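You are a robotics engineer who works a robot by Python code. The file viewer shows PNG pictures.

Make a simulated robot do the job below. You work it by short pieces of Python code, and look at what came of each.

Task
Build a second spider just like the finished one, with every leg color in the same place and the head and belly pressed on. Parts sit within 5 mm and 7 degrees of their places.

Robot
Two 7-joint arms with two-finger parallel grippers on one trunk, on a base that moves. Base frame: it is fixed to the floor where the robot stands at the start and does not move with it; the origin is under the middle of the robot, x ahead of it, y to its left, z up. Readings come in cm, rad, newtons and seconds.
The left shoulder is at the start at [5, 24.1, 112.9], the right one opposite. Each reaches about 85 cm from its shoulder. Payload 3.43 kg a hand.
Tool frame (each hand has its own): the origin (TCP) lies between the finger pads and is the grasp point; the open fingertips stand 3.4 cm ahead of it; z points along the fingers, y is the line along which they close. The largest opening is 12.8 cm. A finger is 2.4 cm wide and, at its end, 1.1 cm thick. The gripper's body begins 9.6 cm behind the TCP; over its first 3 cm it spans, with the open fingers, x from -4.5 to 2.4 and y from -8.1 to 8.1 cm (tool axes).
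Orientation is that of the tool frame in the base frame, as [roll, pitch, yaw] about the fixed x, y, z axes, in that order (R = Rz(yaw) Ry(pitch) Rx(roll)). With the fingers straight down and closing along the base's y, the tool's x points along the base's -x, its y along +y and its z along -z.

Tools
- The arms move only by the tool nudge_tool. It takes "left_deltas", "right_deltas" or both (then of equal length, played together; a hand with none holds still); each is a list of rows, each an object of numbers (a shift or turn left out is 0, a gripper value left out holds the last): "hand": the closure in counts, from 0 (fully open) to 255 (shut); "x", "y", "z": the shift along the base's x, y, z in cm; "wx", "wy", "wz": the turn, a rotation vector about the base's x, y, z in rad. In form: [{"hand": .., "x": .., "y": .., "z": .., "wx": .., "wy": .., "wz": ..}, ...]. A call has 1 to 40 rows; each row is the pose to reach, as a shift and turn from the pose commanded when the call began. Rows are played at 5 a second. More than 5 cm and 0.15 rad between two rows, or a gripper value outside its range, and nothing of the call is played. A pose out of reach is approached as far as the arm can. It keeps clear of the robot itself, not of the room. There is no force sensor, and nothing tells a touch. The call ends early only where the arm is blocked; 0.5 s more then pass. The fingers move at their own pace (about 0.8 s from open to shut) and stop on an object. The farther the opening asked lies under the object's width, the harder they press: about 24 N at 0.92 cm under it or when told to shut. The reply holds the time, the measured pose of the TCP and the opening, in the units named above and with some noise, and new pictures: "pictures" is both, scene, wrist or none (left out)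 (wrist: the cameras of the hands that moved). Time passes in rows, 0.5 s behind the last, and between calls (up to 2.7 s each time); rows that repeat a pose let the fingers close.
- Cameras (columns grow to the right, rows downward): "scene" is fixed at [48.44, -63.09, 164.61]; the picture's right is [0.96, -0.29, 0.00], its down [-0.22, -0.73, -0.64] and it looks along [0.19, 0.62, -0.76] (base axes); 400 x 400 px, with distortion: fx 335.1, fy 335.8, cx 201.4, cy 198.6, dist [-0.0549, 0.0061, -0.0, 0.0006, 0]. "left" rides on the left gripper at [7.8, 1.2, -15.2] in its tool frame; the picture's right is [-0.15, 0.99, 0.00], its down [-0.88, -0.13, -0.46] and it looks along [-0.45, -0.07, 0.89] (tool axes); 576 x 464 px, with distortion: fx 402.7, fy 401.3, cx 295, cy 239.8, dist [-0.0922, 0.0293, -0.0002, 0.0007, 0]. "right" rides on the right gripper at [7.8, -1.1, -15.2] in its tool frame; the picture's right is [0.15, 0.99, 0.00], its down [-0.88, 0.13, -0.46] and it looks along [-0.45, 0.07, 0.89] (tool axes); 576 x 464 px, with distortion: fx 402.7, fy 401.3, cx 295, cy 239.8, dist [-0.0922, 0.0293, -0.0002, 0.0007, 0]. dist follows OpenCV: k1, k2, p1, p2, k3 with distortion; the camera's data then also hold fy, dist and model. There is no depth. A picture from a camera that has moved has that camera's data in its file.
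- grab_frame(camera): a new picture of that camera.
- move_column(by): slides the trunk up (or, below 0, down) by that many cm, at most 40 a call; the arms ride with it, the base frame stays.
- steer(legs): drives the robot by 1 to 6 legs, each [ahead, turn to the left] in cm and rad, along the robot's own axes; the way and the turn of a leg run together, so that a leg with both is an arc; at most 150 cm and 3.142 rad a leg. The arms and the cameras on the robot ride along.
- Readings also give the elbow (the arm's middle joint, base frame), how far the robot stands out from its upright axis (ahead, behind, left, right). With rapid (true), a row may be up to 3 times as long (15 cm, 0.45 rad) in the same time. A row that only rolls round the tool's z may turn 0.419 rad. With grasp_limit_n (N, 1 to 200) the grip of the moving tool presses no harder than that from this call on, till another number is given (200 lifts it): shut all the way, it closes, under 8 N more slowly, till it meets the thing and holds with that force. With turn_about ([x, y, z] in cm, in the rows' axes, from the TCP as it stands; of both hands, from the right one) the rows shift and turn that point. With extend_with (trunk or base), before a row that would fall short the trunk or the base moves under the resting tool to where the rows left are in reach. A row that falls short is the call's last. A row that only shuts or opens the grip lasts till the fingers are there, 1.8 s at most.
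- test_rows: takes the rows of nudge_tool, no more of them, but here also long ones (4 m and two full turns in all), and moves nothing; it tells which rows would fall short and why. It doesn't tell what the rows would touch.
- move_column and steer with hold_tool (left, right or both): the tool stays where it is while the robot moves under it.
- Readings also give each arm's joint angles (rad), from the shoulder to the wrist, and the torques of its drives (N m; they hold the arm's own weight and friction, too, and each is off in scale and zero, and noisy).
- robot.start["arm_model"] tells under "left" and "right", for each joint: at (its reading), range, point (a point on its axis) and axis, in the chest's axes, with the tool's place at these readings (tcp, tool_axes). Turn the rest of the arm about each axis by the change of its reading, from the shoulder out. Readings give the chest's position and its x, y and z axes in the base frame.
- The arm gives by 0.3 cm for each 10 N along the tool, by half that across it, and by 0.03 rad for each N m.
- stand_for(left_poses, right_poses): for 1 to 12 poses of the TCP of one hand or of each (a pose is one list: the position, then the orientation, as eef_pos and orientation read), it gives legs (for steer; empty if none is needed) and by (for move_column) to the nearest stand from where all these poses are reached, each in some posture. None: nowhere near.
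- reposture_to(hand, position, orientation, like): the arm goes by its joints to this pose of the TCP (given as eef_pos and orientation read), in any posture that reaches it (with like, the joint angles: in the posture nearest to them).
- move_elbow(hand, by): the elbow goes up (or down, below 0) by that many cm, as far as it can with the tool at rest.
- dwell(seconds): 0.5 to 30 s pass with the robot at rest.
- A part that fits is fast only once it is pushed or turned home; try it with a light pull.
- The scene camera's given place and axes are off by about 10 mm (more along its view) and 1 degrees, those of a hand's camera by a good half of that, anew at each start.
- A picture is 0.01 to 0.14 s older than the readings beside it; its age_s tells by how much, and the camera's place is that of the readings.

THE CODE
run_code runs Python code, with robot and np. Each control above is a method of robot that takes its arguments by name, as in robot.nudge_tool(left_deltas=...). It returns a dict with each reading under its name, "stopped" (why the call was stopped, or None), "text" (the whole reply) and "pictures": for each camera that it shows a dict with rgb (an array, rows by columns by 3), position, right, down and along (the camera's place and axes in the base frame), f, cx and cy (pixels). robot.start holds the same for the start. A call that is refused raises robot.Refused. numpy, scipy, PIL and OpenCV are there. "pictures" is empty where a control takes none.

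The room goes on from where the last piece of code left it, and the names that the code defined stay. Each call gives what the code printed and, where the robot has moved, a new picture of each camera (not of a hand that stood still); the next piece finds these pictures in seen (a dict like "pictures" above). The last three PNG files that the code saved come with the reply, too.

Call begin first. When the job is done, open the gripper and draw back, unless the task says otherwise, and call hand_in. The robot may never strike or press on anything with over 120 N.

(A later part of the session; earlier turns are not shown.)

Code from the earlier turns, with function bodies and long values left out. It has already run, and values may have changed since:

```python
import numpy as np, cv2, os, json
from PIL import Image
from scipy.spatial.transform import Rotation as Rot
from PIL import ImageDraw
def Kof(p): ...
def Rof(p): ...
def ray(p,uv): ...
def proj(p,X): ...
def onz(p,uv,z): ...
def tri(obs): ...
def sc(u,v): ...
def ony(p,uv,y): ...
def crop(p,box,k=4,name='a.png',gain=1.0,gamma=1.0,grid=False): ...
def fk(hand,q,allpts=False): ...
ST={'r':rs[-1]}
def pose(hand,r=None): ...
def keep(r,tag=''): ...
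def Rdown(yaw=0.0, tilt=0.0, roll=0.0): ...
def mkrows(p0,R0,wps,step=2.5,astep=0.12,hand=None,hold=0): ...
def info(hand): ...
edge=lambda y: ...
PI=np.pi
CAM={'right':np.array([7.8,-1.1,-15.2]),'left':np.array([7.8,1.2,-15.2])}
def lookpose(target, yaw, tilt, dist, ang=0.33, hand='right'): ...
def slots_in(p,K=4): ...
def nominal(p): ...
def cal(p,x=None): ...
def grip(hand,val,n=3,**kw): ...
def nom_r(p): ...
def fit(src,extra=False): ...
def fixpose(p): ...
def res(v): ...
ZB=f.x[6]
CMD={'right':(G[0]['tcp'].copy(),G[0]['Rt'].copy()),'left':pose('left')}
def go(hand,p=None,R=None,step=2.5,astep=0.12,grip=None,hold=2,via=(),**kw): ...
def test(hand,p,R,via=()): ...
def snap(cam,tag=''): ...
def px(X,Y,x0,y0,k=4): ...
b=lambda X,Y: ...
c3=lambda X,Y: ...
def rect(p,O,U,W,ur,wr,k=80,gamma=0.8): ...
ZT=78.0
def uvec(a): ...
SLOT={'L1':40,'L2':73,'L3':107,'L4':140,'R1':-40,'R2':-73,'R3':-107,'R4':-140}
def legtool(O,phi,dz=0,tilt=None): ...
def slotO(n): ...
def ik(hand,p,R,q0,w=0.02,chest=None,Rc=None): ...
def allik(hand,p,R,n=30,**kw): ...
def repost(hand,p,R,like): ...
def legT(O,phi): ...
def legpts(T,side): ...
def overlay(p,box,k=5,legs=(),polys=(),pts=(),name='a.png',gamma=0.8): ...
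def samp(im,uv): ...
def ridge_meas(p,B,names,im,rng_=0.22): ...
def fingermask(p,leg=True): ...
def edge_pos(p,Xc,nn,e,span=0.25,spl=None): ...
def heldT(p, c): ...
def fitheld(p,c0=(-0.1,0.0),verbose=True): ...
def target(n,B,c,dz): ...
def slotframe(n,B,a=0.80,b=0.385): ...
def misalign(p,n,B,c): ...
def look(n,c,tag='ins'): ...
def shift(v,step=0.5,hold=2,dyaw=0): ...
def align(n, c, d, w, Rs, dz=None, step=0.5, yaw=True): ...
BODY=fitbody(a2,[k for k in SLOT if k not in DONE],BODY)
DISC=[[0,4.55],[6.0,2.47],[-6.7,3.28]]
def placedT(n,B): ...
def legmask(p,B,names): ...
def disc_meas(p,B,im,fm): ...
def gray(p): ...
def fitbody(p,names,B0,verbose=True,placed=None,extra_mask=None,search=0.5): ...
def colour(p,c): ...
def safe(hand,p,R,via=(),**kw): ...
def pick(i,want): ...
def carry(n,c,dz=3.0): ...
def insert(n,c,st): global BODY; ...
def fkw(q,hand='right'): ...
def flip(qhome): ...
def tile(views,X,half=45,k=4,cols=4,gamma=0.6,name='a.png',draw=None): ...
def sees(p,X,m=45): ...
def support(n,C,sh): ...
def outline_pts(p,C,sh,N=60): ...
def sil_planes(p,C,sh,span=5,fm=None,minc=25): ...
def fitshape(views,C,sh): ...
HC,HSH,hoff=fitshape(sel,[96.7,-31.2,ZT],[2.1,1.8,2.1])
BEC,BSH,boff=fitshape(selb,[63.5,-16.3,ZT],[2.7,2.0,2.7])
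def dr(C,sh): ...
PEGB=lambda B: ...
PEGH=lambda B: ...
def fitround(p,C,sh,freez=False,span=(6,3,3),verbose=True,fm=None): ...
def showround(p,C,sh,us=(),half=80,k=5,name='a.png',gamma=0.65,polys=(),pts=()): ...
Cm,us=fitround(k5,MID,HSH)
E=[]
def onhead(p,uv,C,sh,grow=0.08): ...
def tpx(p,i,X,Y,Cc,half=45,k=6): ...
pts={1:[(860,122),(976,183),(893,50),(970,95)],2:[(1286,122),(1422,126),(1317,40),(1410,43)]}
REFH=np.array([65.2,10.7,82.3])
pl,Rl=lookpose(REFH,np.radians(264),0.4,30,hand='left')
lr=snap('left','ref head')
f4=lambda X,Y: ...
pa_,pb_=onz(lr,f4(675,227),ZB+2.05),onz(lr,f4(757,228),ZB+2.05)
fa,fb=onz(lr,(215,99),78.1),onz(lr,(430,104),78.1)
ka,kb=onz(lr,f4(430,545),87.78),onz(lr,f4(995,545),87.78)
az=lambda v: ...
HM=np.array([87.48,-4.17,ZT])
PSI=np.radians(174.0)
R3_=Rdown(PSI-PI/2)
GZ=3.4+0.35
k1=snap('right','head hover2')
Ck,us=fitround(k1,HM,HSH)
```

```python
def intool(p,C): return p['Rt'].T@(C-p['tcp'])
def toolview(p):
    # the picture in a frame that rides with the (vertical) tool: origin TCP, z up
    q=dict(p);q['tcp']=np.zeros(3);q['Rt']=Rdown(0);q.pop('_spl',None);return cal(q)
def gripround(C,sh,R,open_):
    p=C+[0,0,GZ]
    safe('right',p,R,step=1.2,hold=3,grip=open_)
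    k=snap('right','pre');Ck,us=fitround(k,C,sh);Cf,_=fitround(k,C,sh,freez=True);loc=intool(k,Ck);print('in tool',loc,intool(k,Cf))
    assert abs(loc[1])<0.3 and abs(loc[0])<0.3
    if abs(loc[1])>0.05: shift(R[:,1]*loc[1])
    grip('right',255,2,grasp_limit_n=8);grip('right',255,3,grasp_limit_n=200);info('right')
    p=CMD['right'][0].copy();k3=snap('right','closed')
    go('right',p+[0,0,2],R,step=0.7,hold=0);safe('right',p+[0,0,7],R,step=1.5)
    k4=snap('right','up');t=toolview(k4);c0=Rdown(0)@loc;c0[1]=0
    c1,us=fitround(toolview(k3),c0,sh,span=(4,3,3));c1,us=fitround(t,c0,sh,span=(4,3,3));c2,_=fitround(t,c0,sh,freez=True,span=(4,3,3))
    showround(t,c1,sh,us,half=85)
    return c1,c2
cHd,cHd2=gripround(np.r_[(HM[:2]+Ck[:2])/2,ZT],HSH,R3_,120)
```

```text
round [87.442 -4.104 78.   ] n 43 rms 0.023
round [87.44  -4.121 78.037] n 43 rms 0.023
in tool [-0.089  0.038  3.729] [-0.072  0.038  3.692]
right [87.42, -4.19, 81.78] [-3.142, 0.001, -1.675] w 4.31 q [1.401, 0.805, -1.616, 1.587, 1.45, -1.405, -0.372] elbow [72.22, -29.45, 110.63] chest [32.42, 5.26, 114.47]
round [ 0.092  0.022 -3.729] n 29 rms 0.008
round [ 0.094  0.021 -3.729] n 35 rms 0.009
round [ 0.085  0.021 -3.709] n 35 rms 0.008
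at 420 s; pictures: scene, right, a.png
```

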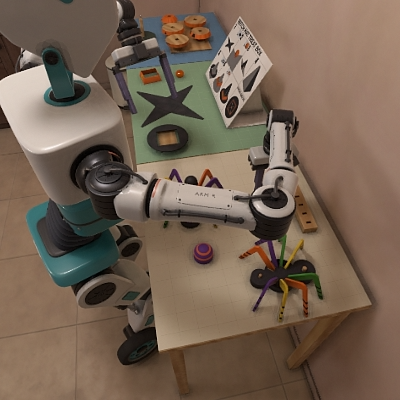

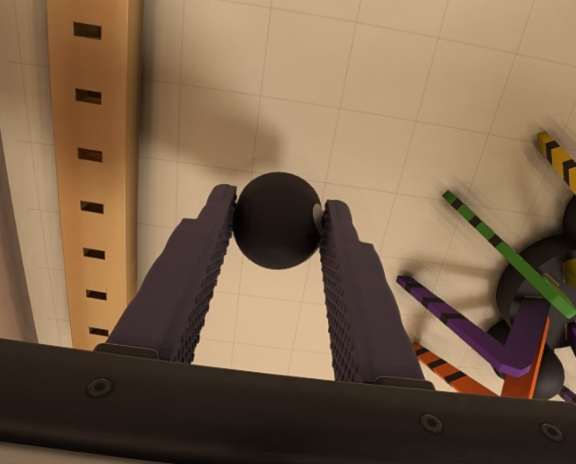

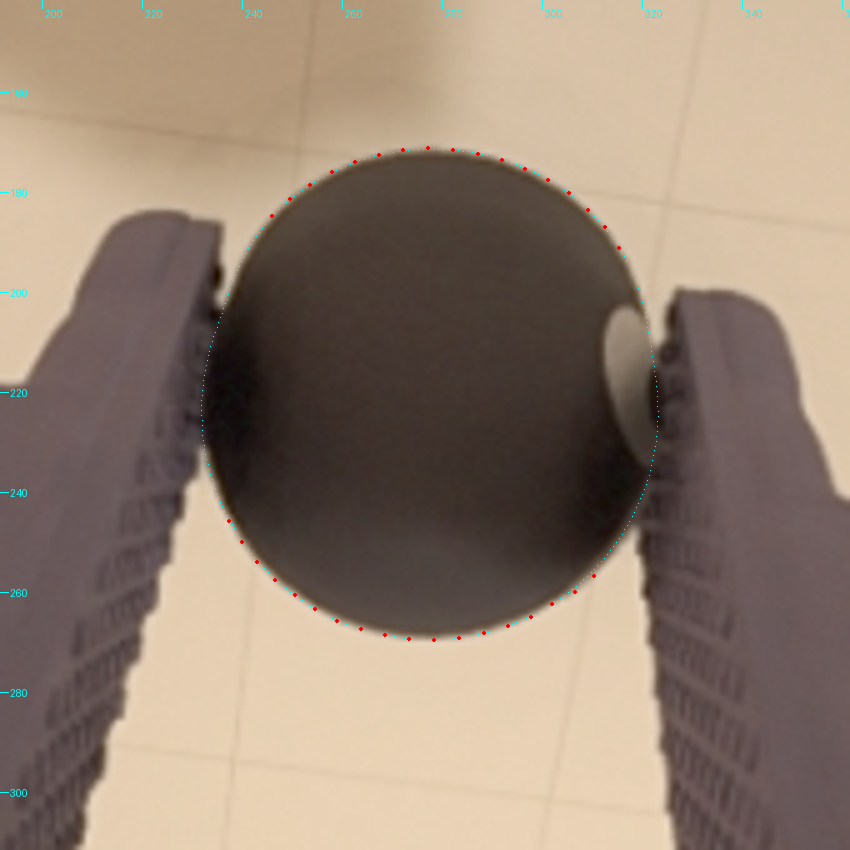

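```python
def roundmask(p,c,sh):
    m=np.zeros((464,576),np.uint8)
    cv2.fillConvexPoly(m,outline_pts(toolview(p),c,sh,80)[0].round().astype(np.int32),1)
    return cv2.dilate(m,np.ones((5,5),np.uint8))>0
def worldmask(p,C,sh):
    m=np.zeros((464,576),np.uint8)
    cv2.fillConvexPoly(m,outline_pts(p,C,sh,80)[0].round().astype(np.int32),1)
    return cv2.dilate(m,np.ones((7,7),np.uint8))>0
def discpolys(B):
    an=np.linspace(0,2*PI,60);return [np.array([B[0],B[1],B[3]])+d*uvec(B[2])+r*np.c_[np.cos(an),np.sin(an),0*an] for d,r in DISC]
def heldC(p,c): return p['tcp']+p['Rt']@Rdown(0).T@c
ON=[]
def lookr(PEG,c,sh,tag='put',verbose=False):
    a=snap('right',tag);m=roundmask(a,c,sh)
    for pg_,s_ in ON: m|=worldmask(a,pg_(BODY),s_)
    B=fitbody(a,[],BODY,verbose=True,extra_mask=m,search=0.3)
    d=heldC(a,c)-PEG(B);Rs=Rot.from_euler('z',B[2]).as_matrix()
    yaw=np.arctan2(a['Rt'][1,1],a['Rt'][0,1]);dy=(yaw-B[2]+PI/2)%PI-PI/2
    print('   cmd dz %.2f'%(CMD['right'][0][2]+c[2]-ZB),'off',Rs.T@d,'by readings',Rs.T@(heldC(a,c)-PEG(BODY)),'dyaw %.3f'%dy,'tcp-cmd',a['tcp']-CMD['right'][0],'w',a['w'],ST['r']['right_joint torques'])
    return a,B,d
BODY[:3]=[81.97,-28.97,np.radians(171.6)];BODY[3]=ZB
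R4_=Rdown(BODY[2]-PI/2)
def putpose(PEG,c,dz): return PEG(BODY)+[0,0,dz]-R4_@Rdown(0).T@c
safe('right',CMD['right'][0]*[1,1,0]+[0,0,96],R4_,hold=0)
safe('right',putpose(PEGH,cHd,11.5),R4_,hold=3);info('right')
a,B,d=lookr(PEGH,cHd,HSH)
overlay(a,(100,40,400,300),k=4,polys=discpolys(B),pts=[PEGH(B),PEGH(B)+[0,0,1.2],PEGB(B)+[0,0,1.2]],name='a.png',gamma=0.65)
safe('right',putpose(PEGH,cHd,4),R4_,step=1.5,hold=3);info('right')
a,B,d=lookr(PEGH,cHd,HSH)
overlay(a,(60,60,400,330),k=4,polys=discpolys(B),pts=[PEGH(B),PEGH(B)+[0,0,1.2],PEGB(B)+[0,0,1.2]],name='b.png',gamma=0.65)
```

```text
right [76.01, -27.99, 95.52] [-3.14, -0.002, -1.715] w 4.31 q [1.641, 1.674, -1.473, 2.093, 1.646, -1.719, -0.702] elbow [52.27, -46.21, 114.72] chest [32.46, 5.42, 114.44]
body [ 81.901 -28.913] dir 171.71 z 80.392 n 0 29 rms 0.011
   cmd dz 11.50 off [ 0.045 -0.032 11.455] by readings [ 0.122 -0.068 11.38 ] dyaw -0.000 tcp-cmd [-0.113  0.093 -0.12 ] w 4.31 [4.17, -1.38, 7.57, -0.61, -0.06, 0.01, -0.03]
right [75.94, -28.21, 88.21] [-3.14, 0.0, -1.715] w 4.31 q [1.496, 1.681, -1.595, 2.094, 1.527, -1.482, -0.709] elbow [52.25, -46.22, 114.36] chest [32.47, 5.42, 114.44]
body [ 81.902 -28.955] dir 171.59 z 80.378 n 0 23 rms 0.006
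   cmd dz 4.00 off [-0.08   0.079  4.029] by readings [-0.01   0.073  3.94 ] dyaw 0.002 tcp-cmd [-0.003 -0.072 -0.06 ] w 4.31 [4.56, 1.51, 7.7, -0.35, -0.04, -0.09, 0.01]
at 426 s; pictures: scene, right, a.png, b.png
```

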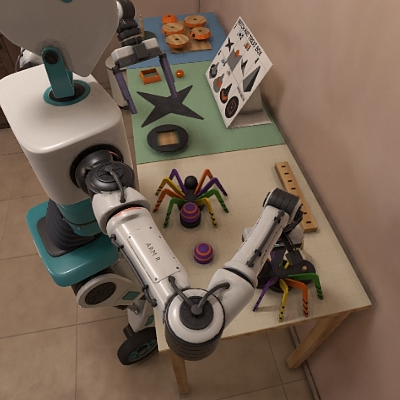

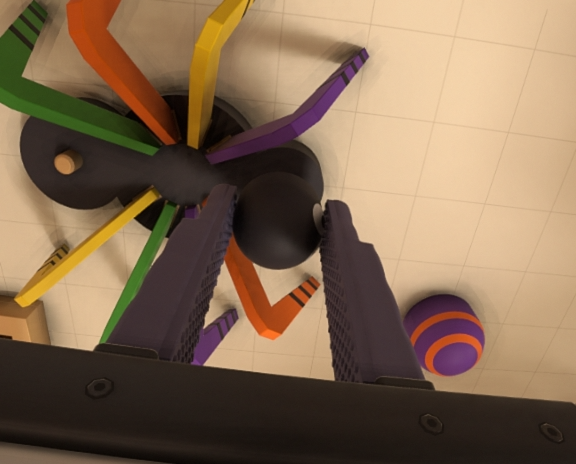

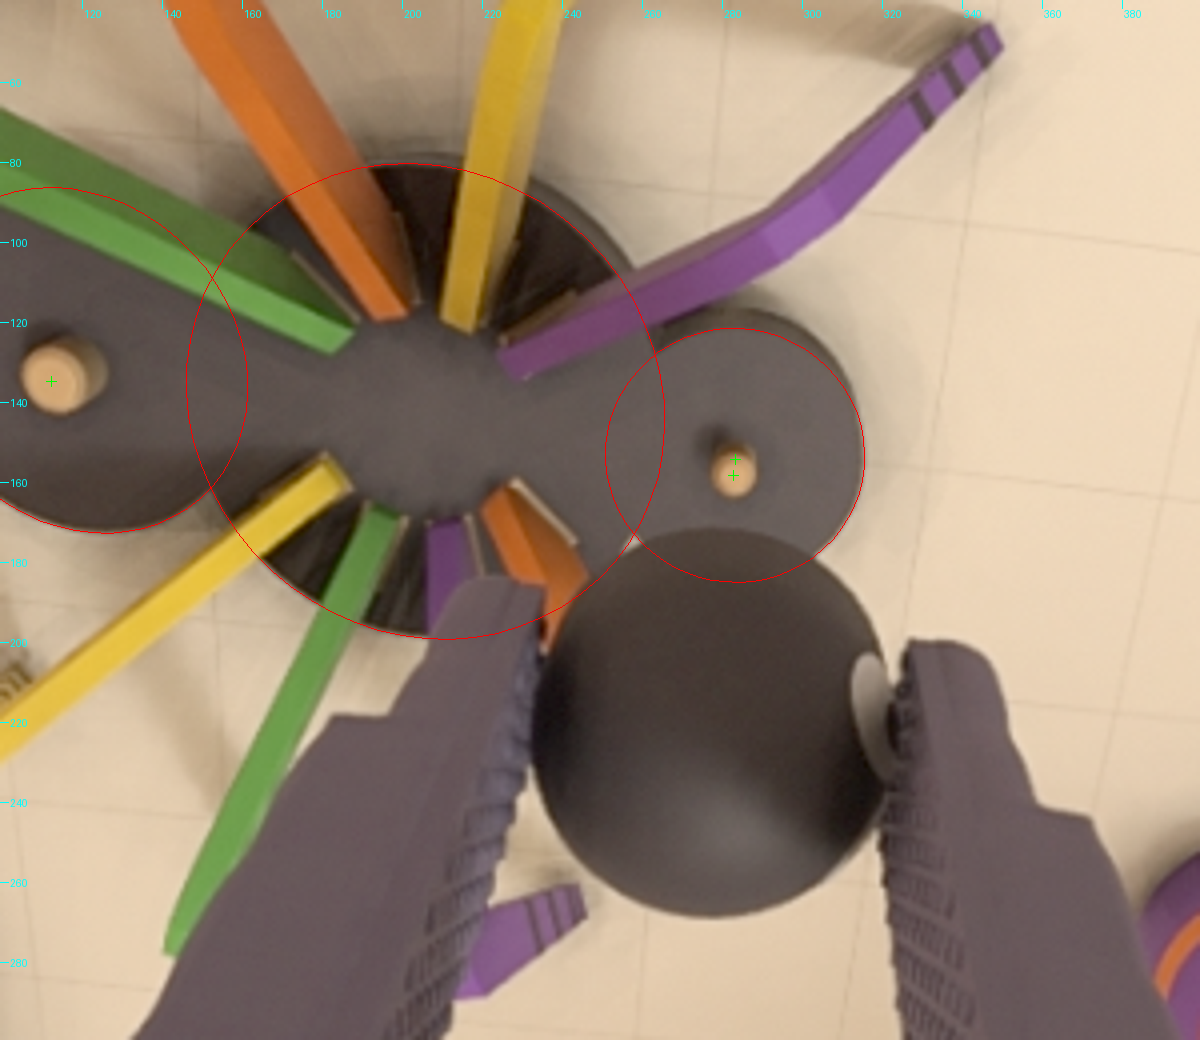

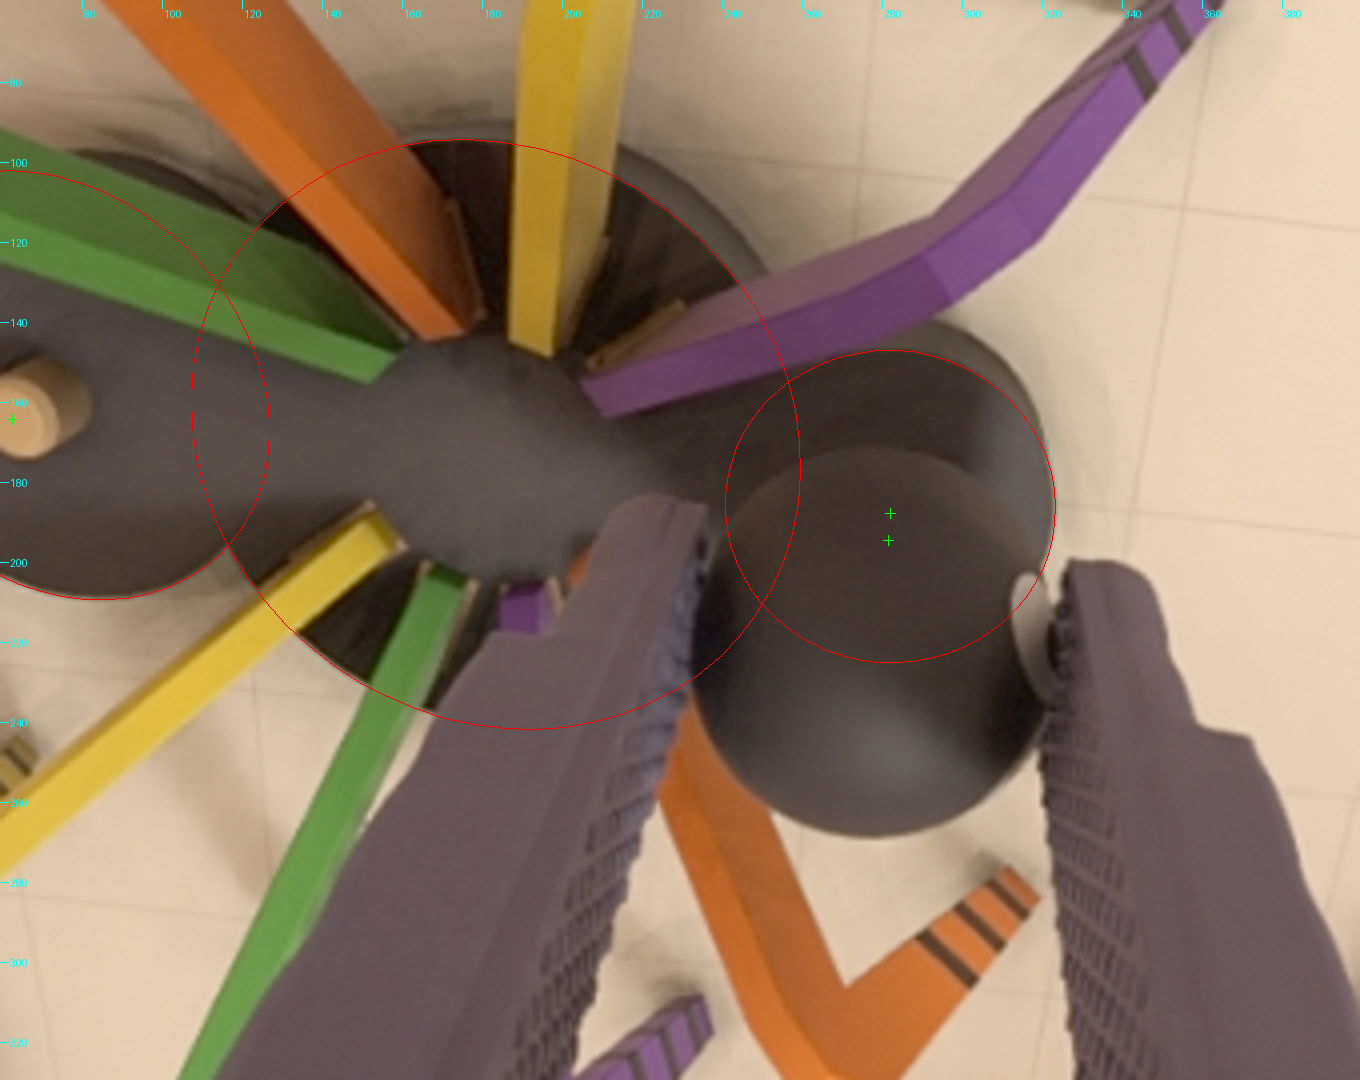

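```python
def alignr(PEG,c,sh,d):
    shift([-0.7*d[0],-0.7*d[1],1.6-d[2]]);a,B,d=lookr(PEG,c,sh)
    for k in range(3):
        if np.abs(d[:2]).max()<0.05: break
        shift([-0.7*d[0],-0.7*d[1],0]);a,B,d=lookr(PEG,c,sh)
    return a,B,d
a,B,d=alignr(PEGH,cHd,HSH,d)
z0=CMD['right'][0][2]-d[2]
for tz in (1.2,0.9,0.6,0.3,0.0):
    shift([0,0,z0+tz-CMD['right'][0][2]],step=0.15);a,B,d=lookr(PEGH,cHd,HSH)
    if a['tcp'][2]-CMD['right'][0][2]>0.3: break
overlay(a,(60,60,400,330),k=4,polys=discpolys(B),name='b.png',gamma=0.6)
```

```text
body [ 81.889 -29.008] dir 171.36 z 80.447 n 0 14 rms 0.004
   cmd dz 1.57 off [-0.123 -0.046  1.527] by readings [-0.048 -0.021  1.507] dyaw 0.004 tcp-cmd [ 0.095 -0.045 -0.064] w 4.31 [4.01, 1.76, 7.62, 0.21, -0.06, -0.03, -0.05]
body [ 82.016 -28.846] dir 171.53 z 80.549 n 0 13 rms 0.004
   cmd dz 1.57 off [0.041 0.052 1.57 ] by readings [ 0.014 -0.085  1.651] dyaw 0.003 tcp-cmd [0.131 0.041 0.08 ] w 4.31 [4.1, 1.6, 7.45, 0.0, -0.05, -0.08, -0.05]
body [ 81.888 -29.014] dir 171.41 z 80.492 n 0 13 rms 0.003
   cmd dz 1.20 off [0.003 0.055 1.199] by readings [0.078 0.091 1.224] dyaw 0.004 tcp-cmd [ 0.043 -0.118  0.022] w 4.31 [4.24, 1.73, 7.67, 0.26, -0.06, -0.01, -0.06]
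body [ 81.898 -28.976] dir 171.46 z 80.476 n 0 12 rms 0.003
   cmd dz 0.90 off [-0.024  0.04   0.872] by readings [0.047 0.042 0.881] dyaw 0.004 tcp-cmd [ 0.08  -0.074 -0.021] w 4.31 [3.87, 1.67, 7.25, 0.18, -0.06, -0.24, -0.05]
body [ 81.909 -29.169] dir 171.42 z 80.491 n 0 12 rms 0.005
   cmd dz 0.60 off [-0.066  0.004  0.547] by readings [-0.036  0.191  0.571] dyaw 0.004 tcp-cmd [ 0.137 -0.234 -0.031] w 4.31 [4.1, 1.45, 7.67, 0.26, -0.08, -0.14, -0.05]
body [ 81.863 -29.099] dir 171.48 z 80.500 n 0 11 rms 0.003
   cmd dz 0.30 off [-0.031  0.012  0.24 ] by readings [0.056 0.143 0.273] dyaw 0.002 tcp-cmd [ 0.055 -0.176 -0.029] w 4.31 [3.93, 1.53, 7.47, 0.41, -0.11, 0.03, -0.08]
body [ 81.866 -28.968] dir 171.38 z 80.489 n 0 11 rms 0.003
   cmd dz 0.00 off [-0.035  0.027 -0.026] by readings [ 0.068  0.017 -0.004] dyaw 0.004 tcp-cmd [ 0.062 -0.049 -0.006] w 4.31 [4.22, 1.79, 7.48, 0.34, -0.11, -0.09, -0.04]
at 433 s; pictures: scene, right, b.png
```

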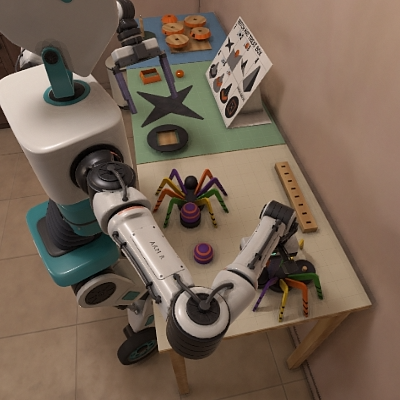

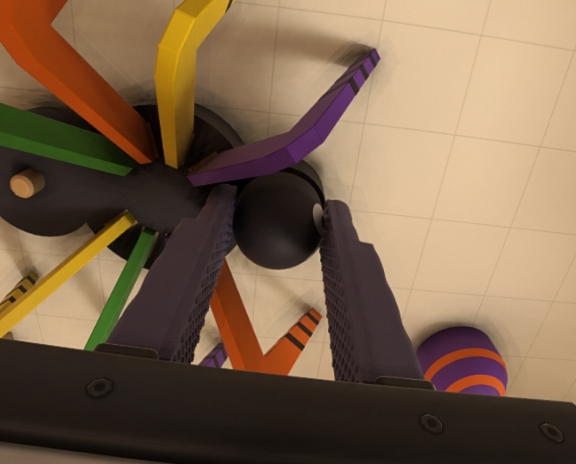

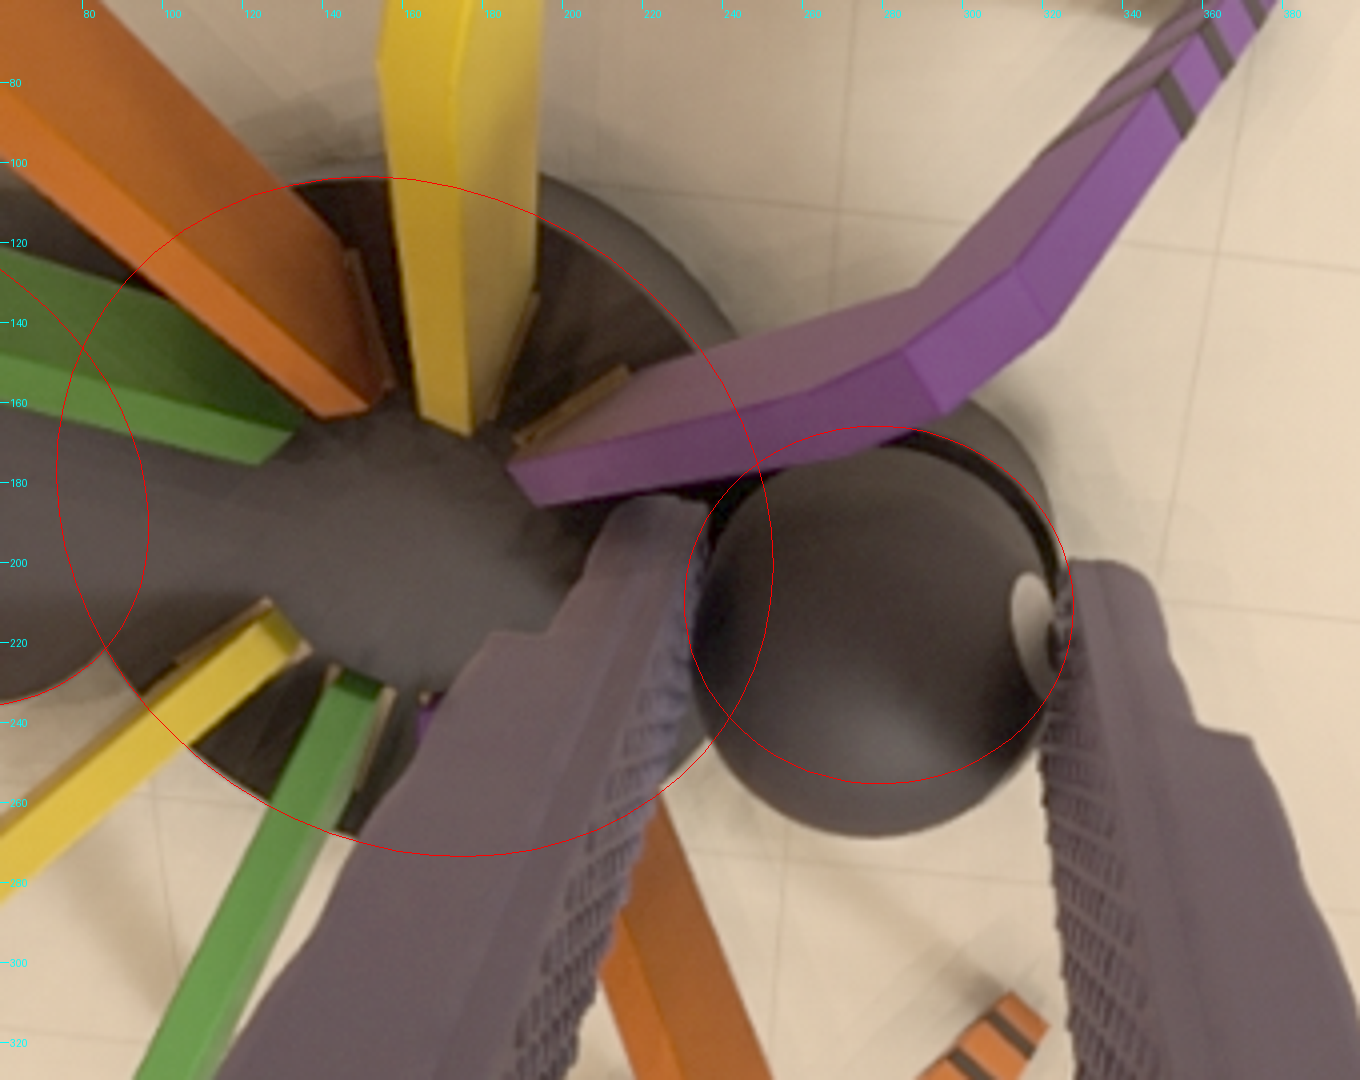

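```python
for i in range(3):
    shift([0,0,-0.22],step=0.11,hold=3);a,B,d=lookr(PEGH,cHd,HSH)
ap=a
shift([0,0,0.62],step=0.2);a,B,d=lookr(PEGH,cHd,HSH);a0=a
shift([0,0,0.2],step=0.1);a,B,d=lookr(PEGH,cHd,HSH)
shift([0,0,0.2],step=0.1);a,B,d=lookr(PEGH,cHd,HSH);a1=a
M=Image.new('RGB',(1500,1100))
for i,h in enumerate((ap,a0,a1)):
    M.paste(crop(h,(240,140,340,280),5,None,gamma=0.55,grid=True),(500*i,0));M.paste(crop(h,(0,150,100,230),5,None,gamma=0.55,grid=True),(500*i,700))
M.save('a.png')
```

```text
body [ 81.828 -29.05 ] dir 171.33 z 80.509 n 0 11 rms 0.004
   cmd dz -0.22 off [-0.127 -0.039 -0.203] by readings [ 0.001  0.033 -0.162] dyaw 0.006 tcp-cmd [ 0.13  -0.074  0.057] w 4.31 [3.61, 1.93, 6.09, 0.53, -0.08, -0.16, -0.06]
body [ 81.842 -29.037] dir 171.40 z 80.485 n 0 11 rms 0.004
   cmd dz -0.44 off [-0.113 -0.038 -0.183] by readings [ 0.003  0.027 -0.165] dyaw 0.005 tcp-cmd [ 0.129 -0.065  0.273] w 4.31 [2.59, 0.77, 4.72, 0.15, -0.07, 0.7, -0.05]
  off target right [0.043 0.028 0.442] [-0.002 -0.005 -0.001]
body [ 81.912 -29.007] dir 171.41 z 80.513 n 0 11 rms 0.003
   cmd dz -0.66 off [-0.068 -0.012 -0.143] by readings [-0.016  0.013 -0.098] dyaw 0.003 tcp-cmd [ 0.128 -0.051  0.561] w 4.31 [1.75, 0.85, 3.06, 0.75, 0.31, 0.68, -0.05]
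body [ 81.709 -29.086] dir 171.52 z 80.516 n 0 11 rms 0.004
   cmd dz -0.04 off [-0.106 -0.039 -0.193] by readings [ 0.135  0.106 -0.144] dyaw 0.003 tcp-cmd [-0.025 -0.123 -0.106] w 4.31 [4.63, 1.72, 8.41, -0.03, -0.04, -0.18, -0.05]
body [ 81.877 -28.951] dir 171.11 z 80.453 n 0 11 rms 0.005
   cmd dz 0.16 off [-0.037  0.122  0.081] by readings [0.057 0.067 0.067] dyaw 0.009 tcp-cmd [ 0.085 -0.102 -0.095] w 4.31 [5.17, 1.43, 9.15, 0.17, -0.31, 0.17, -0.02]
body [ 81.825 -28.729] dir 170.76 z 80.386 n 0 11 rms 0.004
   cmd dz 0.36 off [-0.019  0.249  0.309] by readings [ 0.163 -0.054  0.228] dyaw 0.016 tcp-cmd [ 0.011  0.034 -0.134] w 4.31 [5.43, 2.54, 9.45, 0.65, -0.35, 0.31, -0.05]
at 440 s; pictures: scene, a.png
```

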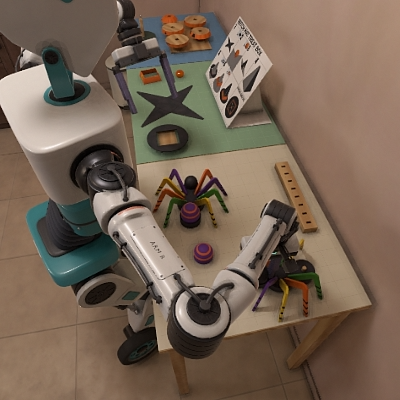

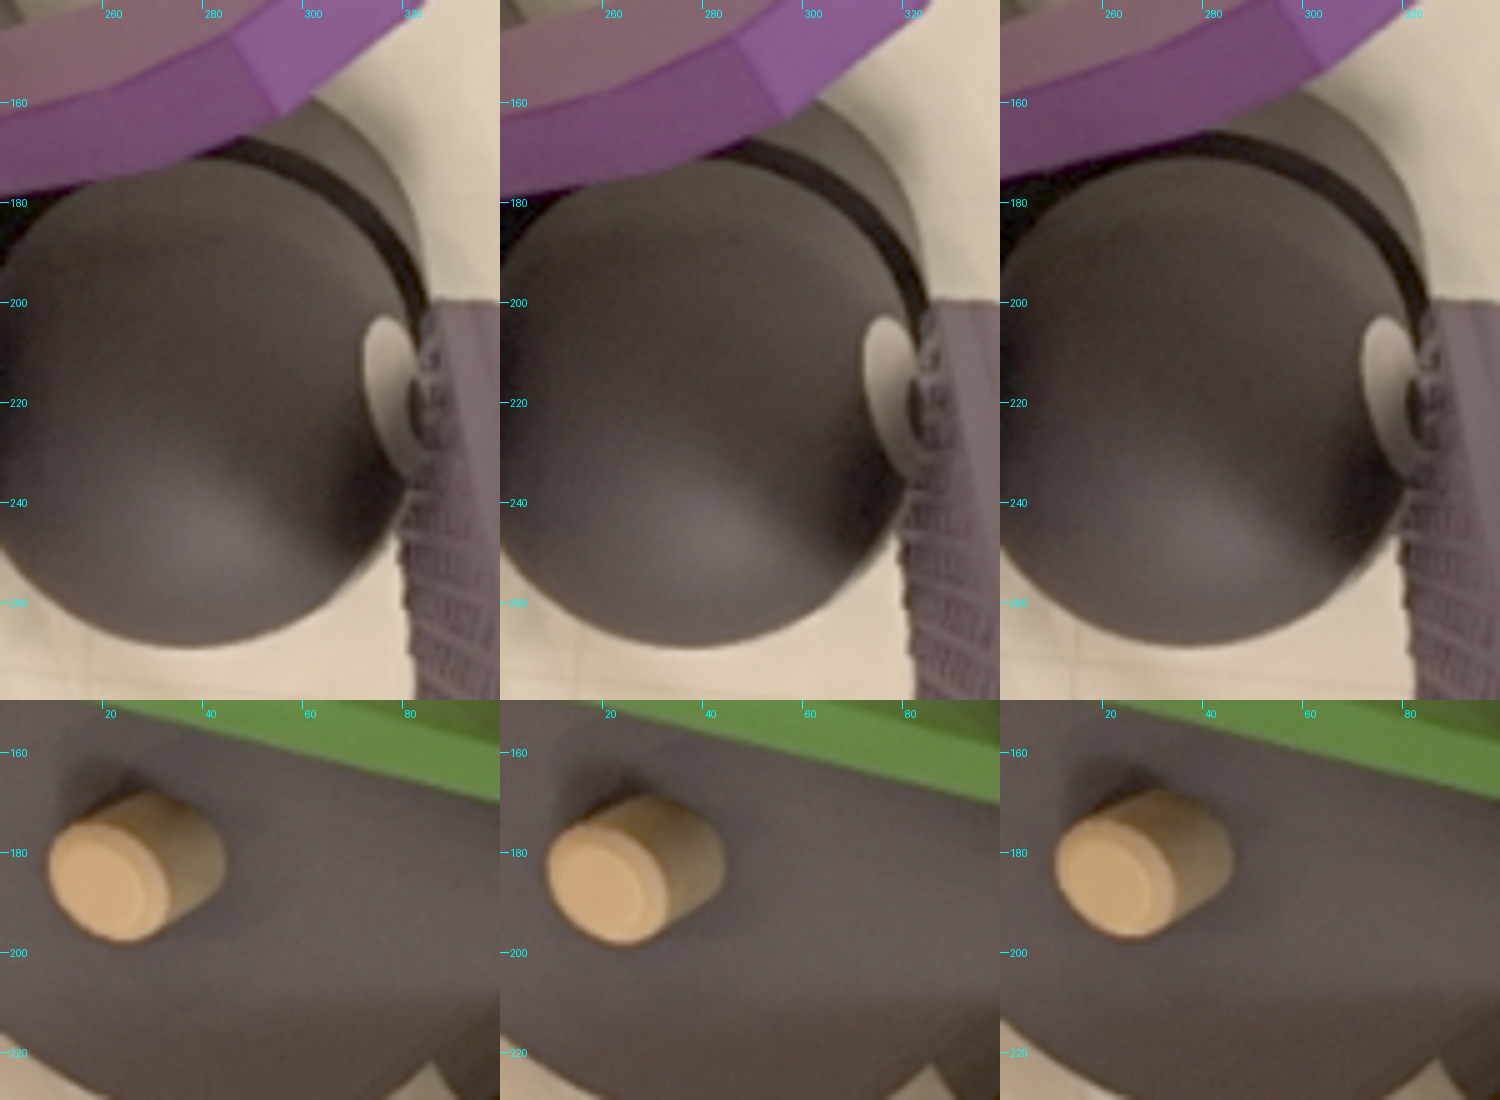

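```python
shift([0,0,-0.5],step=0.1);a,B,d=lookr(PEGH,cHd,HSH)
shift([0,0,-0.55],step=0.11,hold=3);a,B,d=lookr(PEGH,cHd,HSH)
shift([0,0,0.5],step=0.2);a,B,d=lookr(PEGH,cHd,HSH)
grip('right',157,4);info('right')
shift([0,0,5],step=1.0,hold=0);shift([0,0,7],step=2.0)
ON.append((PEGH,HSH))
grip('right',0,3)
p_,R_=lookpose(np.r_[BODY[:2],ZB],BODY[2]-PI/2,-0.3,33,ang=0.3);safe('right',p_,R_,hold=3);info('right')
o2=snap('right','head on');B=fitbody(o2,[],BODY,extra_mask=worldmask(o2,PEGH(BODY),HSH))
I=overlay(o2,(100,0,480,320),k=3,legs=[placedT(k,B) for k in SLOT],polys=discpolys(B),name=None,gamma=0.65)
d_=ImageDraw.Draw(I)
for u in outline_pts(o2,PEGH(B),HSH,300)[0]: d_.point(tuple((u-[100,0]+.5)*3),fill='yellow')
I.save('a.png')
```

```text
body [ 81.724 -29.01 ] dir 171.61 z 80.496 n 0 11 rms 0.005
   cmd dz -0.14 off [-0.102 -0.011 -0.145] by readings [ 0.135  0.065 -0.116] dyaw 0.002 tcp-cmd [-0.028 -0.082  0.023] w 4.31 [4.09, 1.94, 7.36, 0.15, -0.15, 0.03, -0.01]
  off target right [-0.077  0.058  0.582] [-0.001  0.001  0.002]
body [ 81.699 -29.008] dir 171.70 z 80.592 n 0 11 rms 0.006
   cmd dz -0.69 off [-0.107 -0.045 -0.201] by readings [ 0.156  0.043 -0.076] dyaw 0.000 tcp-cmd [-0.02  -0.057  0.612] w 4.31 [2.4, 0.81, 4.15, -0.62, -0.67, 1.26, -0.04]
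body [ 81.742 -29.07 ] dir 171.59 z 80.623 n 0 11 rms 0.006
   cmd dz -0.19 off [-0.143 -0.075 -0.266] by readings [ 0.068  0.057 -0.109] dyaw 0.001 tcp-cmd [ 0.062 -0.079  0.079] w 4.31 [3.79, 2.2, 7.11, 0.88, -0.25, 0.36, -0.1]
right [75.95, -28.08, 84.02] [-3.141, -0.002, -1.716] w 4.88 q [1.401, 1.66, -1.649, 2.077, 1.463, -1.349, -0.695] elbow [52.89, -46.05, 114.33] chest [32.51, 5.26, 114.52]
right [82.5, -26.08, 96.67] [-3.14, -0.299, -1.72] w 12.8 q [1.611, 1.283, -1.468, 1.869, 1.459, -1.957, -0.572] elbow [63.23, -41.03, 115.3] chest [32.59, 5.4, 114.47]
body [ 81.978 -29.033] dir 171.90 z 80.443 n 0 43 rms 0.024
at 452 s; pictures: scene, right, a.png
```

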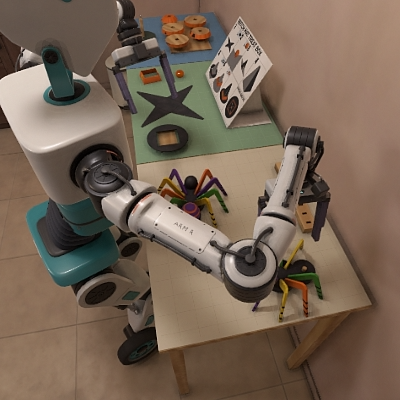

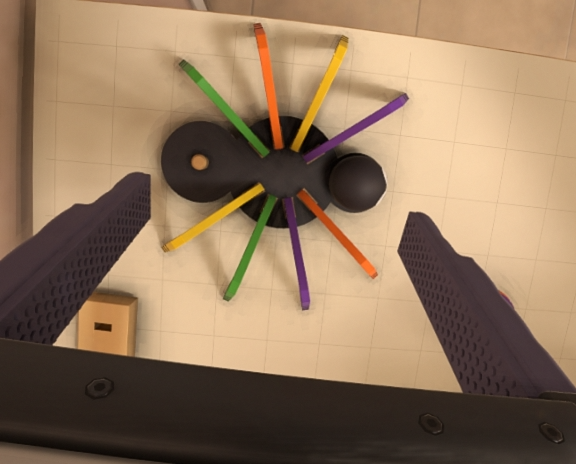

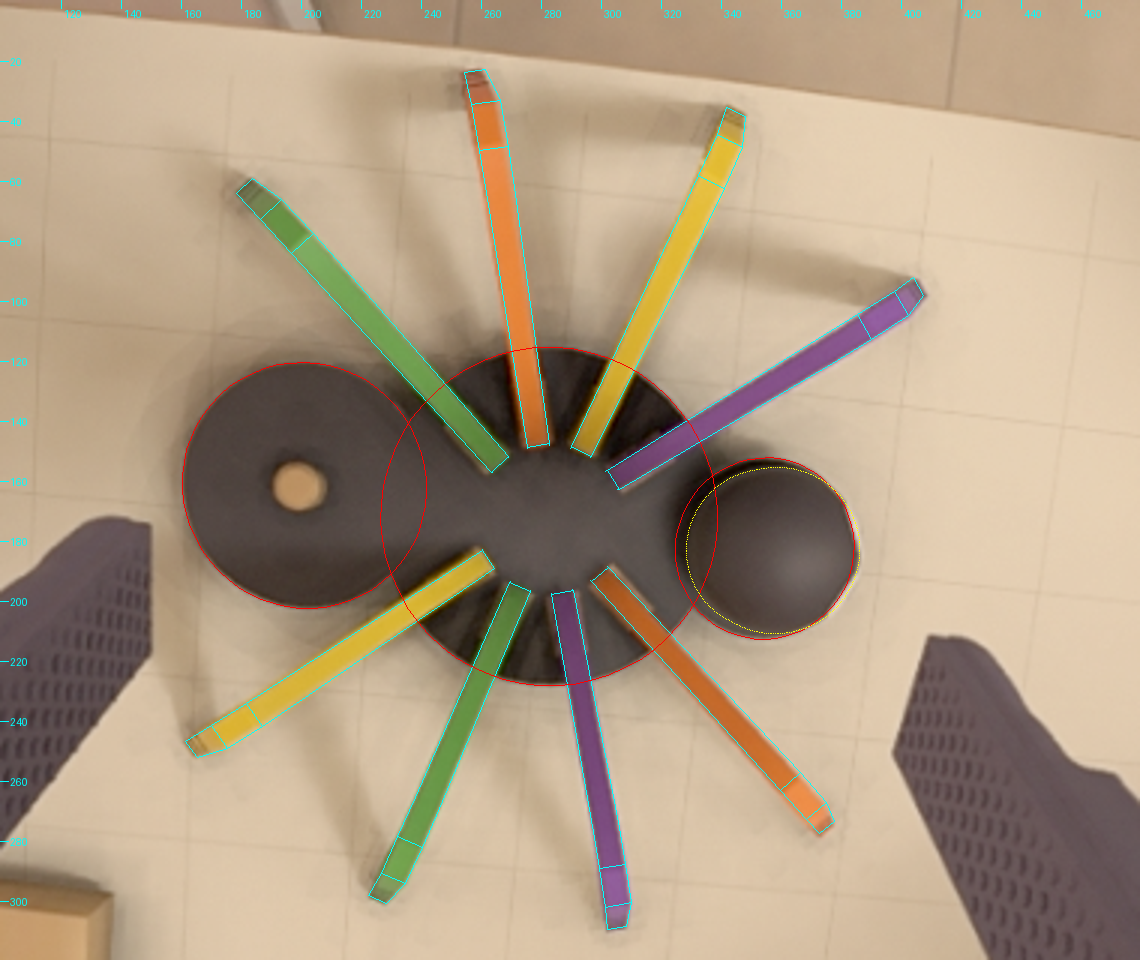

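```python
BODY[:3]=B[:3]
safe('right',[82,-24,98],Rdown(BODY[2]-PI/2,0))
r=keep(robot.steer(legs=[[-7,0]]));keep(robot.dwell(seconds=1.5));print(ST['r']['robot x, y, heading'])
for h_ in('right','left'):
    CMD[h_]=pose(h_);t_=snap(h_,'reset');CMD[h_]=(t_['tcp'].copy(),t_['Rt'].copy());info(h_)
R4_=Rdown(BODY[2]-PI/2)
print(test('right',BEC+[0,0,GZ],R4_,via=[(BEC+[0,0,18],R4_)]))
print(test('right',PEGB(BODY)+[0,0,GZ-1],R4_,via=[(PEGB(BODY)+[0,0,16],R4_)]))
```

```text
[25.91, 3.12, 0.3]
right [75.4, -26.04, 98.13] [-3.137, 0.002, -1.714] w 12.8 q [1.606, 1.417, -1.381, 1.89, 1.646, -1.778, -0.648] elbow [53.05, -45.3, 115.29] chest [25.88, 3.4, 114.57]
left [53.47, 21.77, 107.83] [-3.141, 0.597, 1.872] w 12.79 q [2.512, 0.977, -2.129, 2.255, -0.719, 0.958, 2.569] elbow [27.42, 54.81, 129.16] chest [25.88, 3.4, 114.57]
every row is in reach
every row is in reach
at 456 s; pictures: scene, right, left
```

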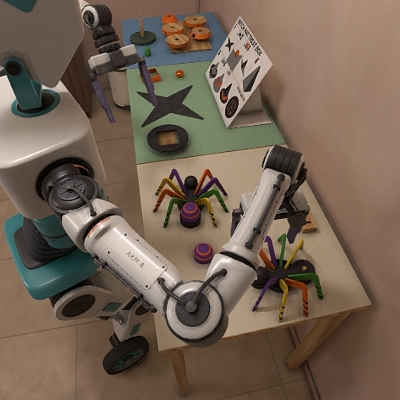

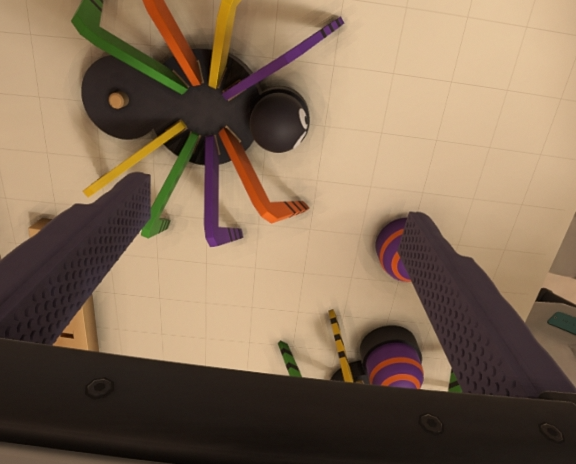

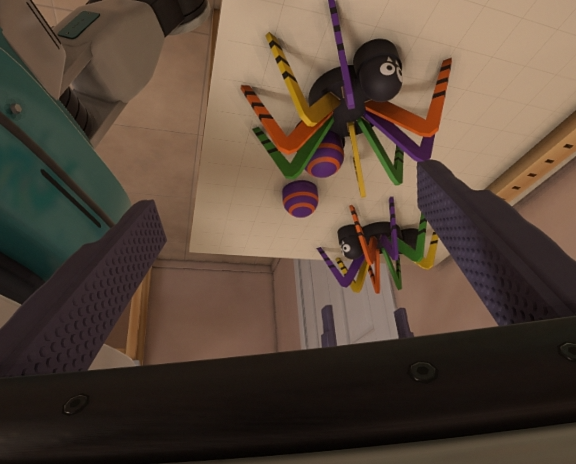

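```python
safe('right',BEC+[0,0,18],R4_,grip=100,hold=0)
safe('right',BEC+[0,0,GZ+7],R4_,step=1.5,hold=3);info('right')
k1=snap('right','belly hover');Ck,us=fitround(k1,BEC,BSH);fitround(k1,BEC,BSH,freez=True);showround(k1,Ck,BSH,us,name='b.png')
assert np.linalg.norm(Ck-BEC)<0.6
corr=CMD['right'][0]-k1['tcp'];print('cmd-meas',corr)
cB,cB2=gripround(np.r_[Ck[:2]+corr[:2],ZT+corr[2]*0],BSH,R4_,100)
```

```text
right [63.75, -15.72, 88.69] [3.142, -0.002, -1.714] w 7.82 q [1.375, 1.358, -1.456, 2.389, 1.485, -1.55, -0.098] elbow [54.63, -44.25, 113.2] chest [25.89, 3.4, 114.57]
round [ 63.666 -15.793  78.   ] n 48 rms 0.020
round [ 63.666 -15.8    78.024] n 48 rms 0.020
cmd-meas [-0.039 -0.116  0.032]
round [ 63.721 -15.807  78.   ] n 40 rms 0.013
round [ 63.721 -15.796  77.978] n 40 rms 0.012
in tool [-0.059 -0.055  3.638] [-0.07  -0.053  3.66 ]
right [63.74, -15.77, 81.68] [-3.14, -0.002, -1.714] w 5.71 q [1.246, 1.326, -1.606, 2.334, 1.267, -1.377, -0.087] elbow [54.6, -43.91, 111.88] chest [25.8, 3.39, 114.85]
round [ 0.044  0.011 -3.638] n 31 rms 0.012
round [ 0.052  0.017 -3.638] n 39 rms 0.015
round [ 0.08   0.018 -3.712] n 39 rms 0.009
at 468 s; pictures: scene, right, b.png, a.png
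```

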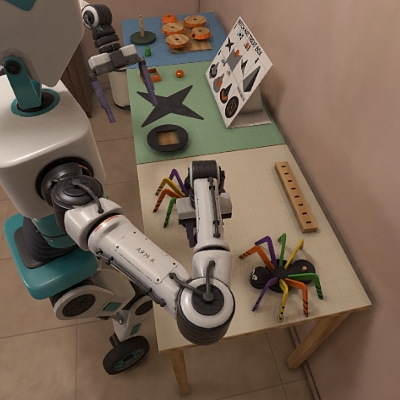

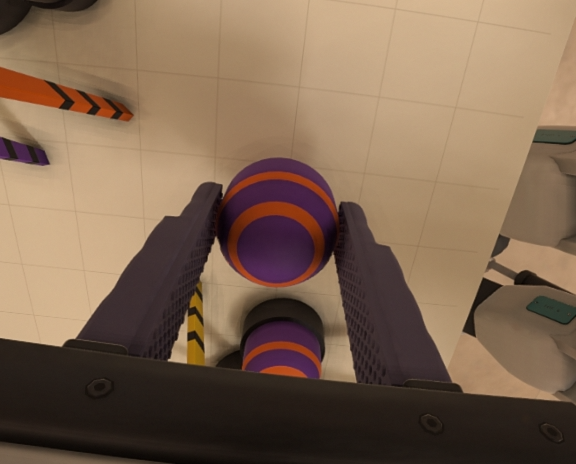

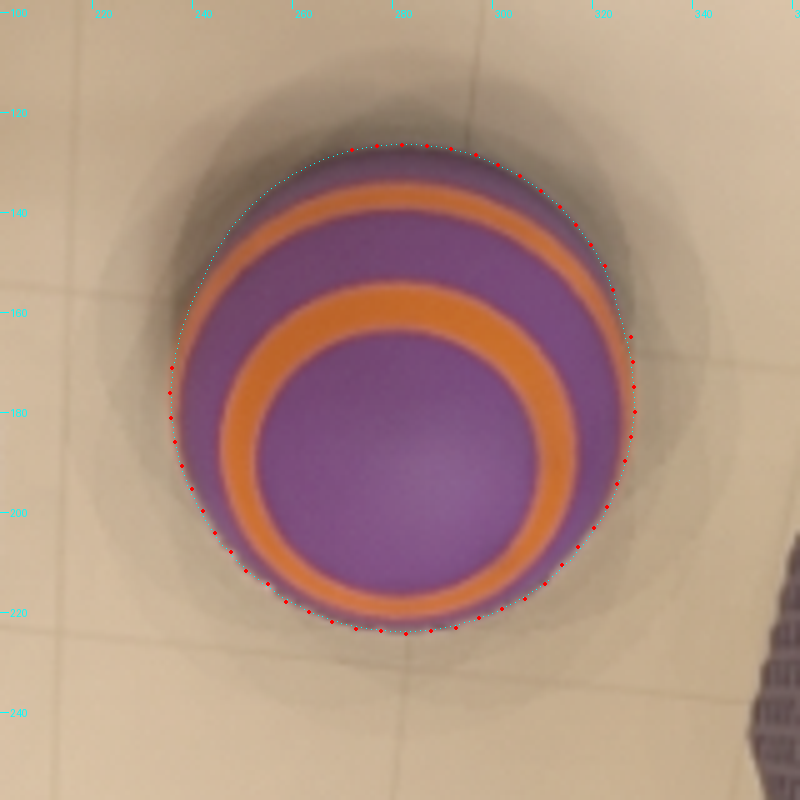

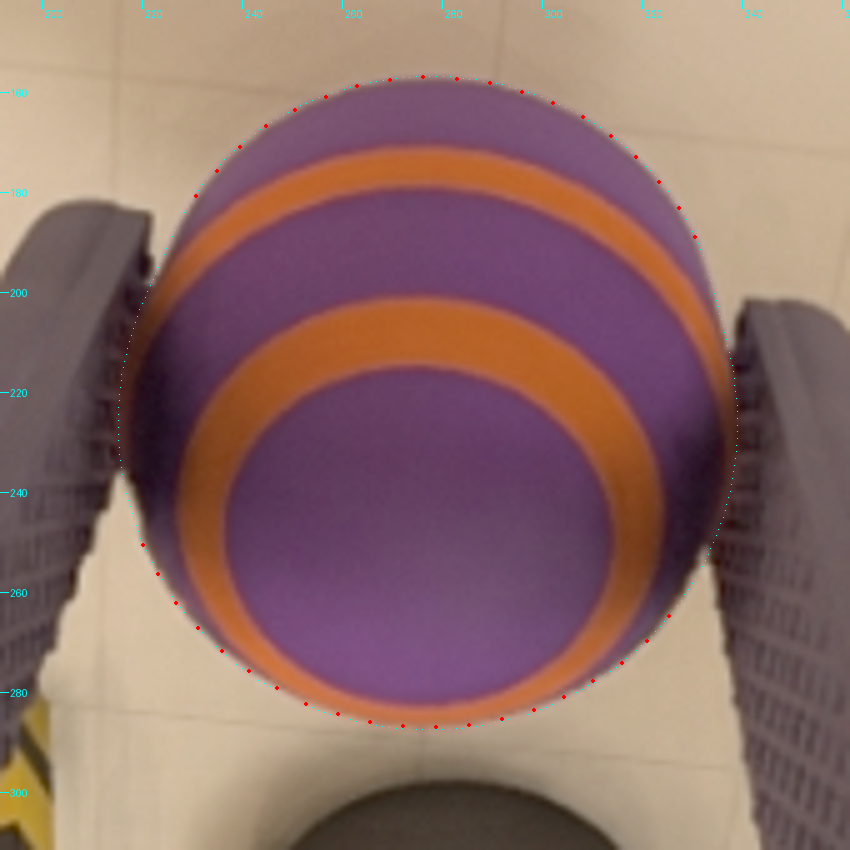

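```python
cB=np.array([0.067,0.018,-3.68])
def disc_meas(p,B,im,fm):
    out=[];t=np.linspace(-.25,.25,41);ax=uvec(B[2]);C=[np.array([B[0],B[1],B[3]])+d*ax for d,r in DISC]
    for j,(dd,r) in enumerate(DISC):
        for an in np.arange(0,2*PI,0.25/r):
            nn=uvec(an+B[2]);c=C[j]+r*nn;e=uvec(an+B[2]+PI/2)
            if any(np.linalg.norm(c-C[k])<DISC[k][1]+0.6 for k in range(3) if k!=j): continue
            if (c-p['position'])@nn<0:
                c=c-[0,0,2.42]
                top=p['position']+(c-p['position'])*(B[3]-p['position'][2])/(c[2]-p['position'][2])
                if any(np.linalg.norm(top-C[k])<DISC[k][1]+0.4 for k in range(3) if k!=j): continue
            X=c+t[:,None,None]*nn+np.linspace(-.06,.06,3)[None,:,None]*e
            uv=proj(p,X.reshape(-1,3)).reshape(len(t),3,2);ui=uv[::5,1].round().astype(int)
            if ui.min()<2 or ui[:,0].max()>573 or ui[:,1].max()>461 or fm[ui[:,1],ui[:,0]].any(): continue
            pr=samp(im,uv).mean(1).clip(0)**2.2;a,b=pr[:5].mean(),pr[-5:].mean()
            if b**(1/2.2)-a**(1/2.2)<40: continue
            g=np.gradient(pr);k=np.argmax(g)
            if k<5 or k>len(t)-6: continue
            w=g[k-5:k+6].clip(0);out.append((j,c,nn,(w*t[k-5:k+6]).sum()/w.sum()))
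    return out
safe('right',CMD['right'][0]*[1,1,0]+[0,0,97],R4_,step=2,hold=0)
safe('right',putpose(PEGB,cB,13),R4_,hold=3);info('right')
a,B,d=lookr(PEGB,cB,BSH)
overlay(a,(170,40,480,300),k=4,polys=discpolys(B),pts=[PEGB(B),PEGB(B)+[0,0,1.05]],name='a.png',gamma=0.65)
safe('right',putpose(PEGB,cB,5)-np.r_[d[:2]*0.7,0],R4_,step=1.5,hold=3);info('right')
a,B,d=lookr(PEGB,cB,BSH)
overlay(a,(190,60,530,330),k=4,polys=discpolys(B),name='b.png',gamma=0.65)
```

```text
right [88.66, -29.99, 97.04] [-3.14, -0.002, -1.714] w 5.71 q [1.585, 1.114, -1.395, 1.211, 1.506, -1.747, -1.035] elbow [60.41, -39.35, 115.55] chest [25.69, 3.16, 114.99]
body [ 81.986 -28.775] dir 170.85 z 80.183 n 0 13 rms 0.039
   cmd dz 13.00 off [-0.065  0.12  13.162] by readings [-0.033 -0.013 12.879] dyaw 0.017 tcp-cmd [ 0.027  0.018 -0.121] w 5.71 [9.97, 0.24, 7.95, -0.02, 0.0, -0.1, -0.04]
right [88.5, -29.92, 89.01] [-3.14, -0.002, -1.715] w 5.71 q [1.415, 1.124, -1.408, 1.23, 1.497, -1.569, -1.026] elbow [60.2, -39.43, 112.87] chest [25.68, 3.16, 114.99]
body [ 81.878 -28.911] dir 171.43 z 80.301 n 0 10 rms 0.012
   cmd dz 5.00 off [-0.01   0.021  5.073] by readings [ 0.107 -0.03   4.907] dyaw 0.005 tcp-cmd [-0.072 -0.035 -0.093] w 5.71 [10.05, 1.67, 7.93, -0.27, -0.13, -0.05, -0.04]
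at 474 s; pictures: scene, right, a.png, b.png
```

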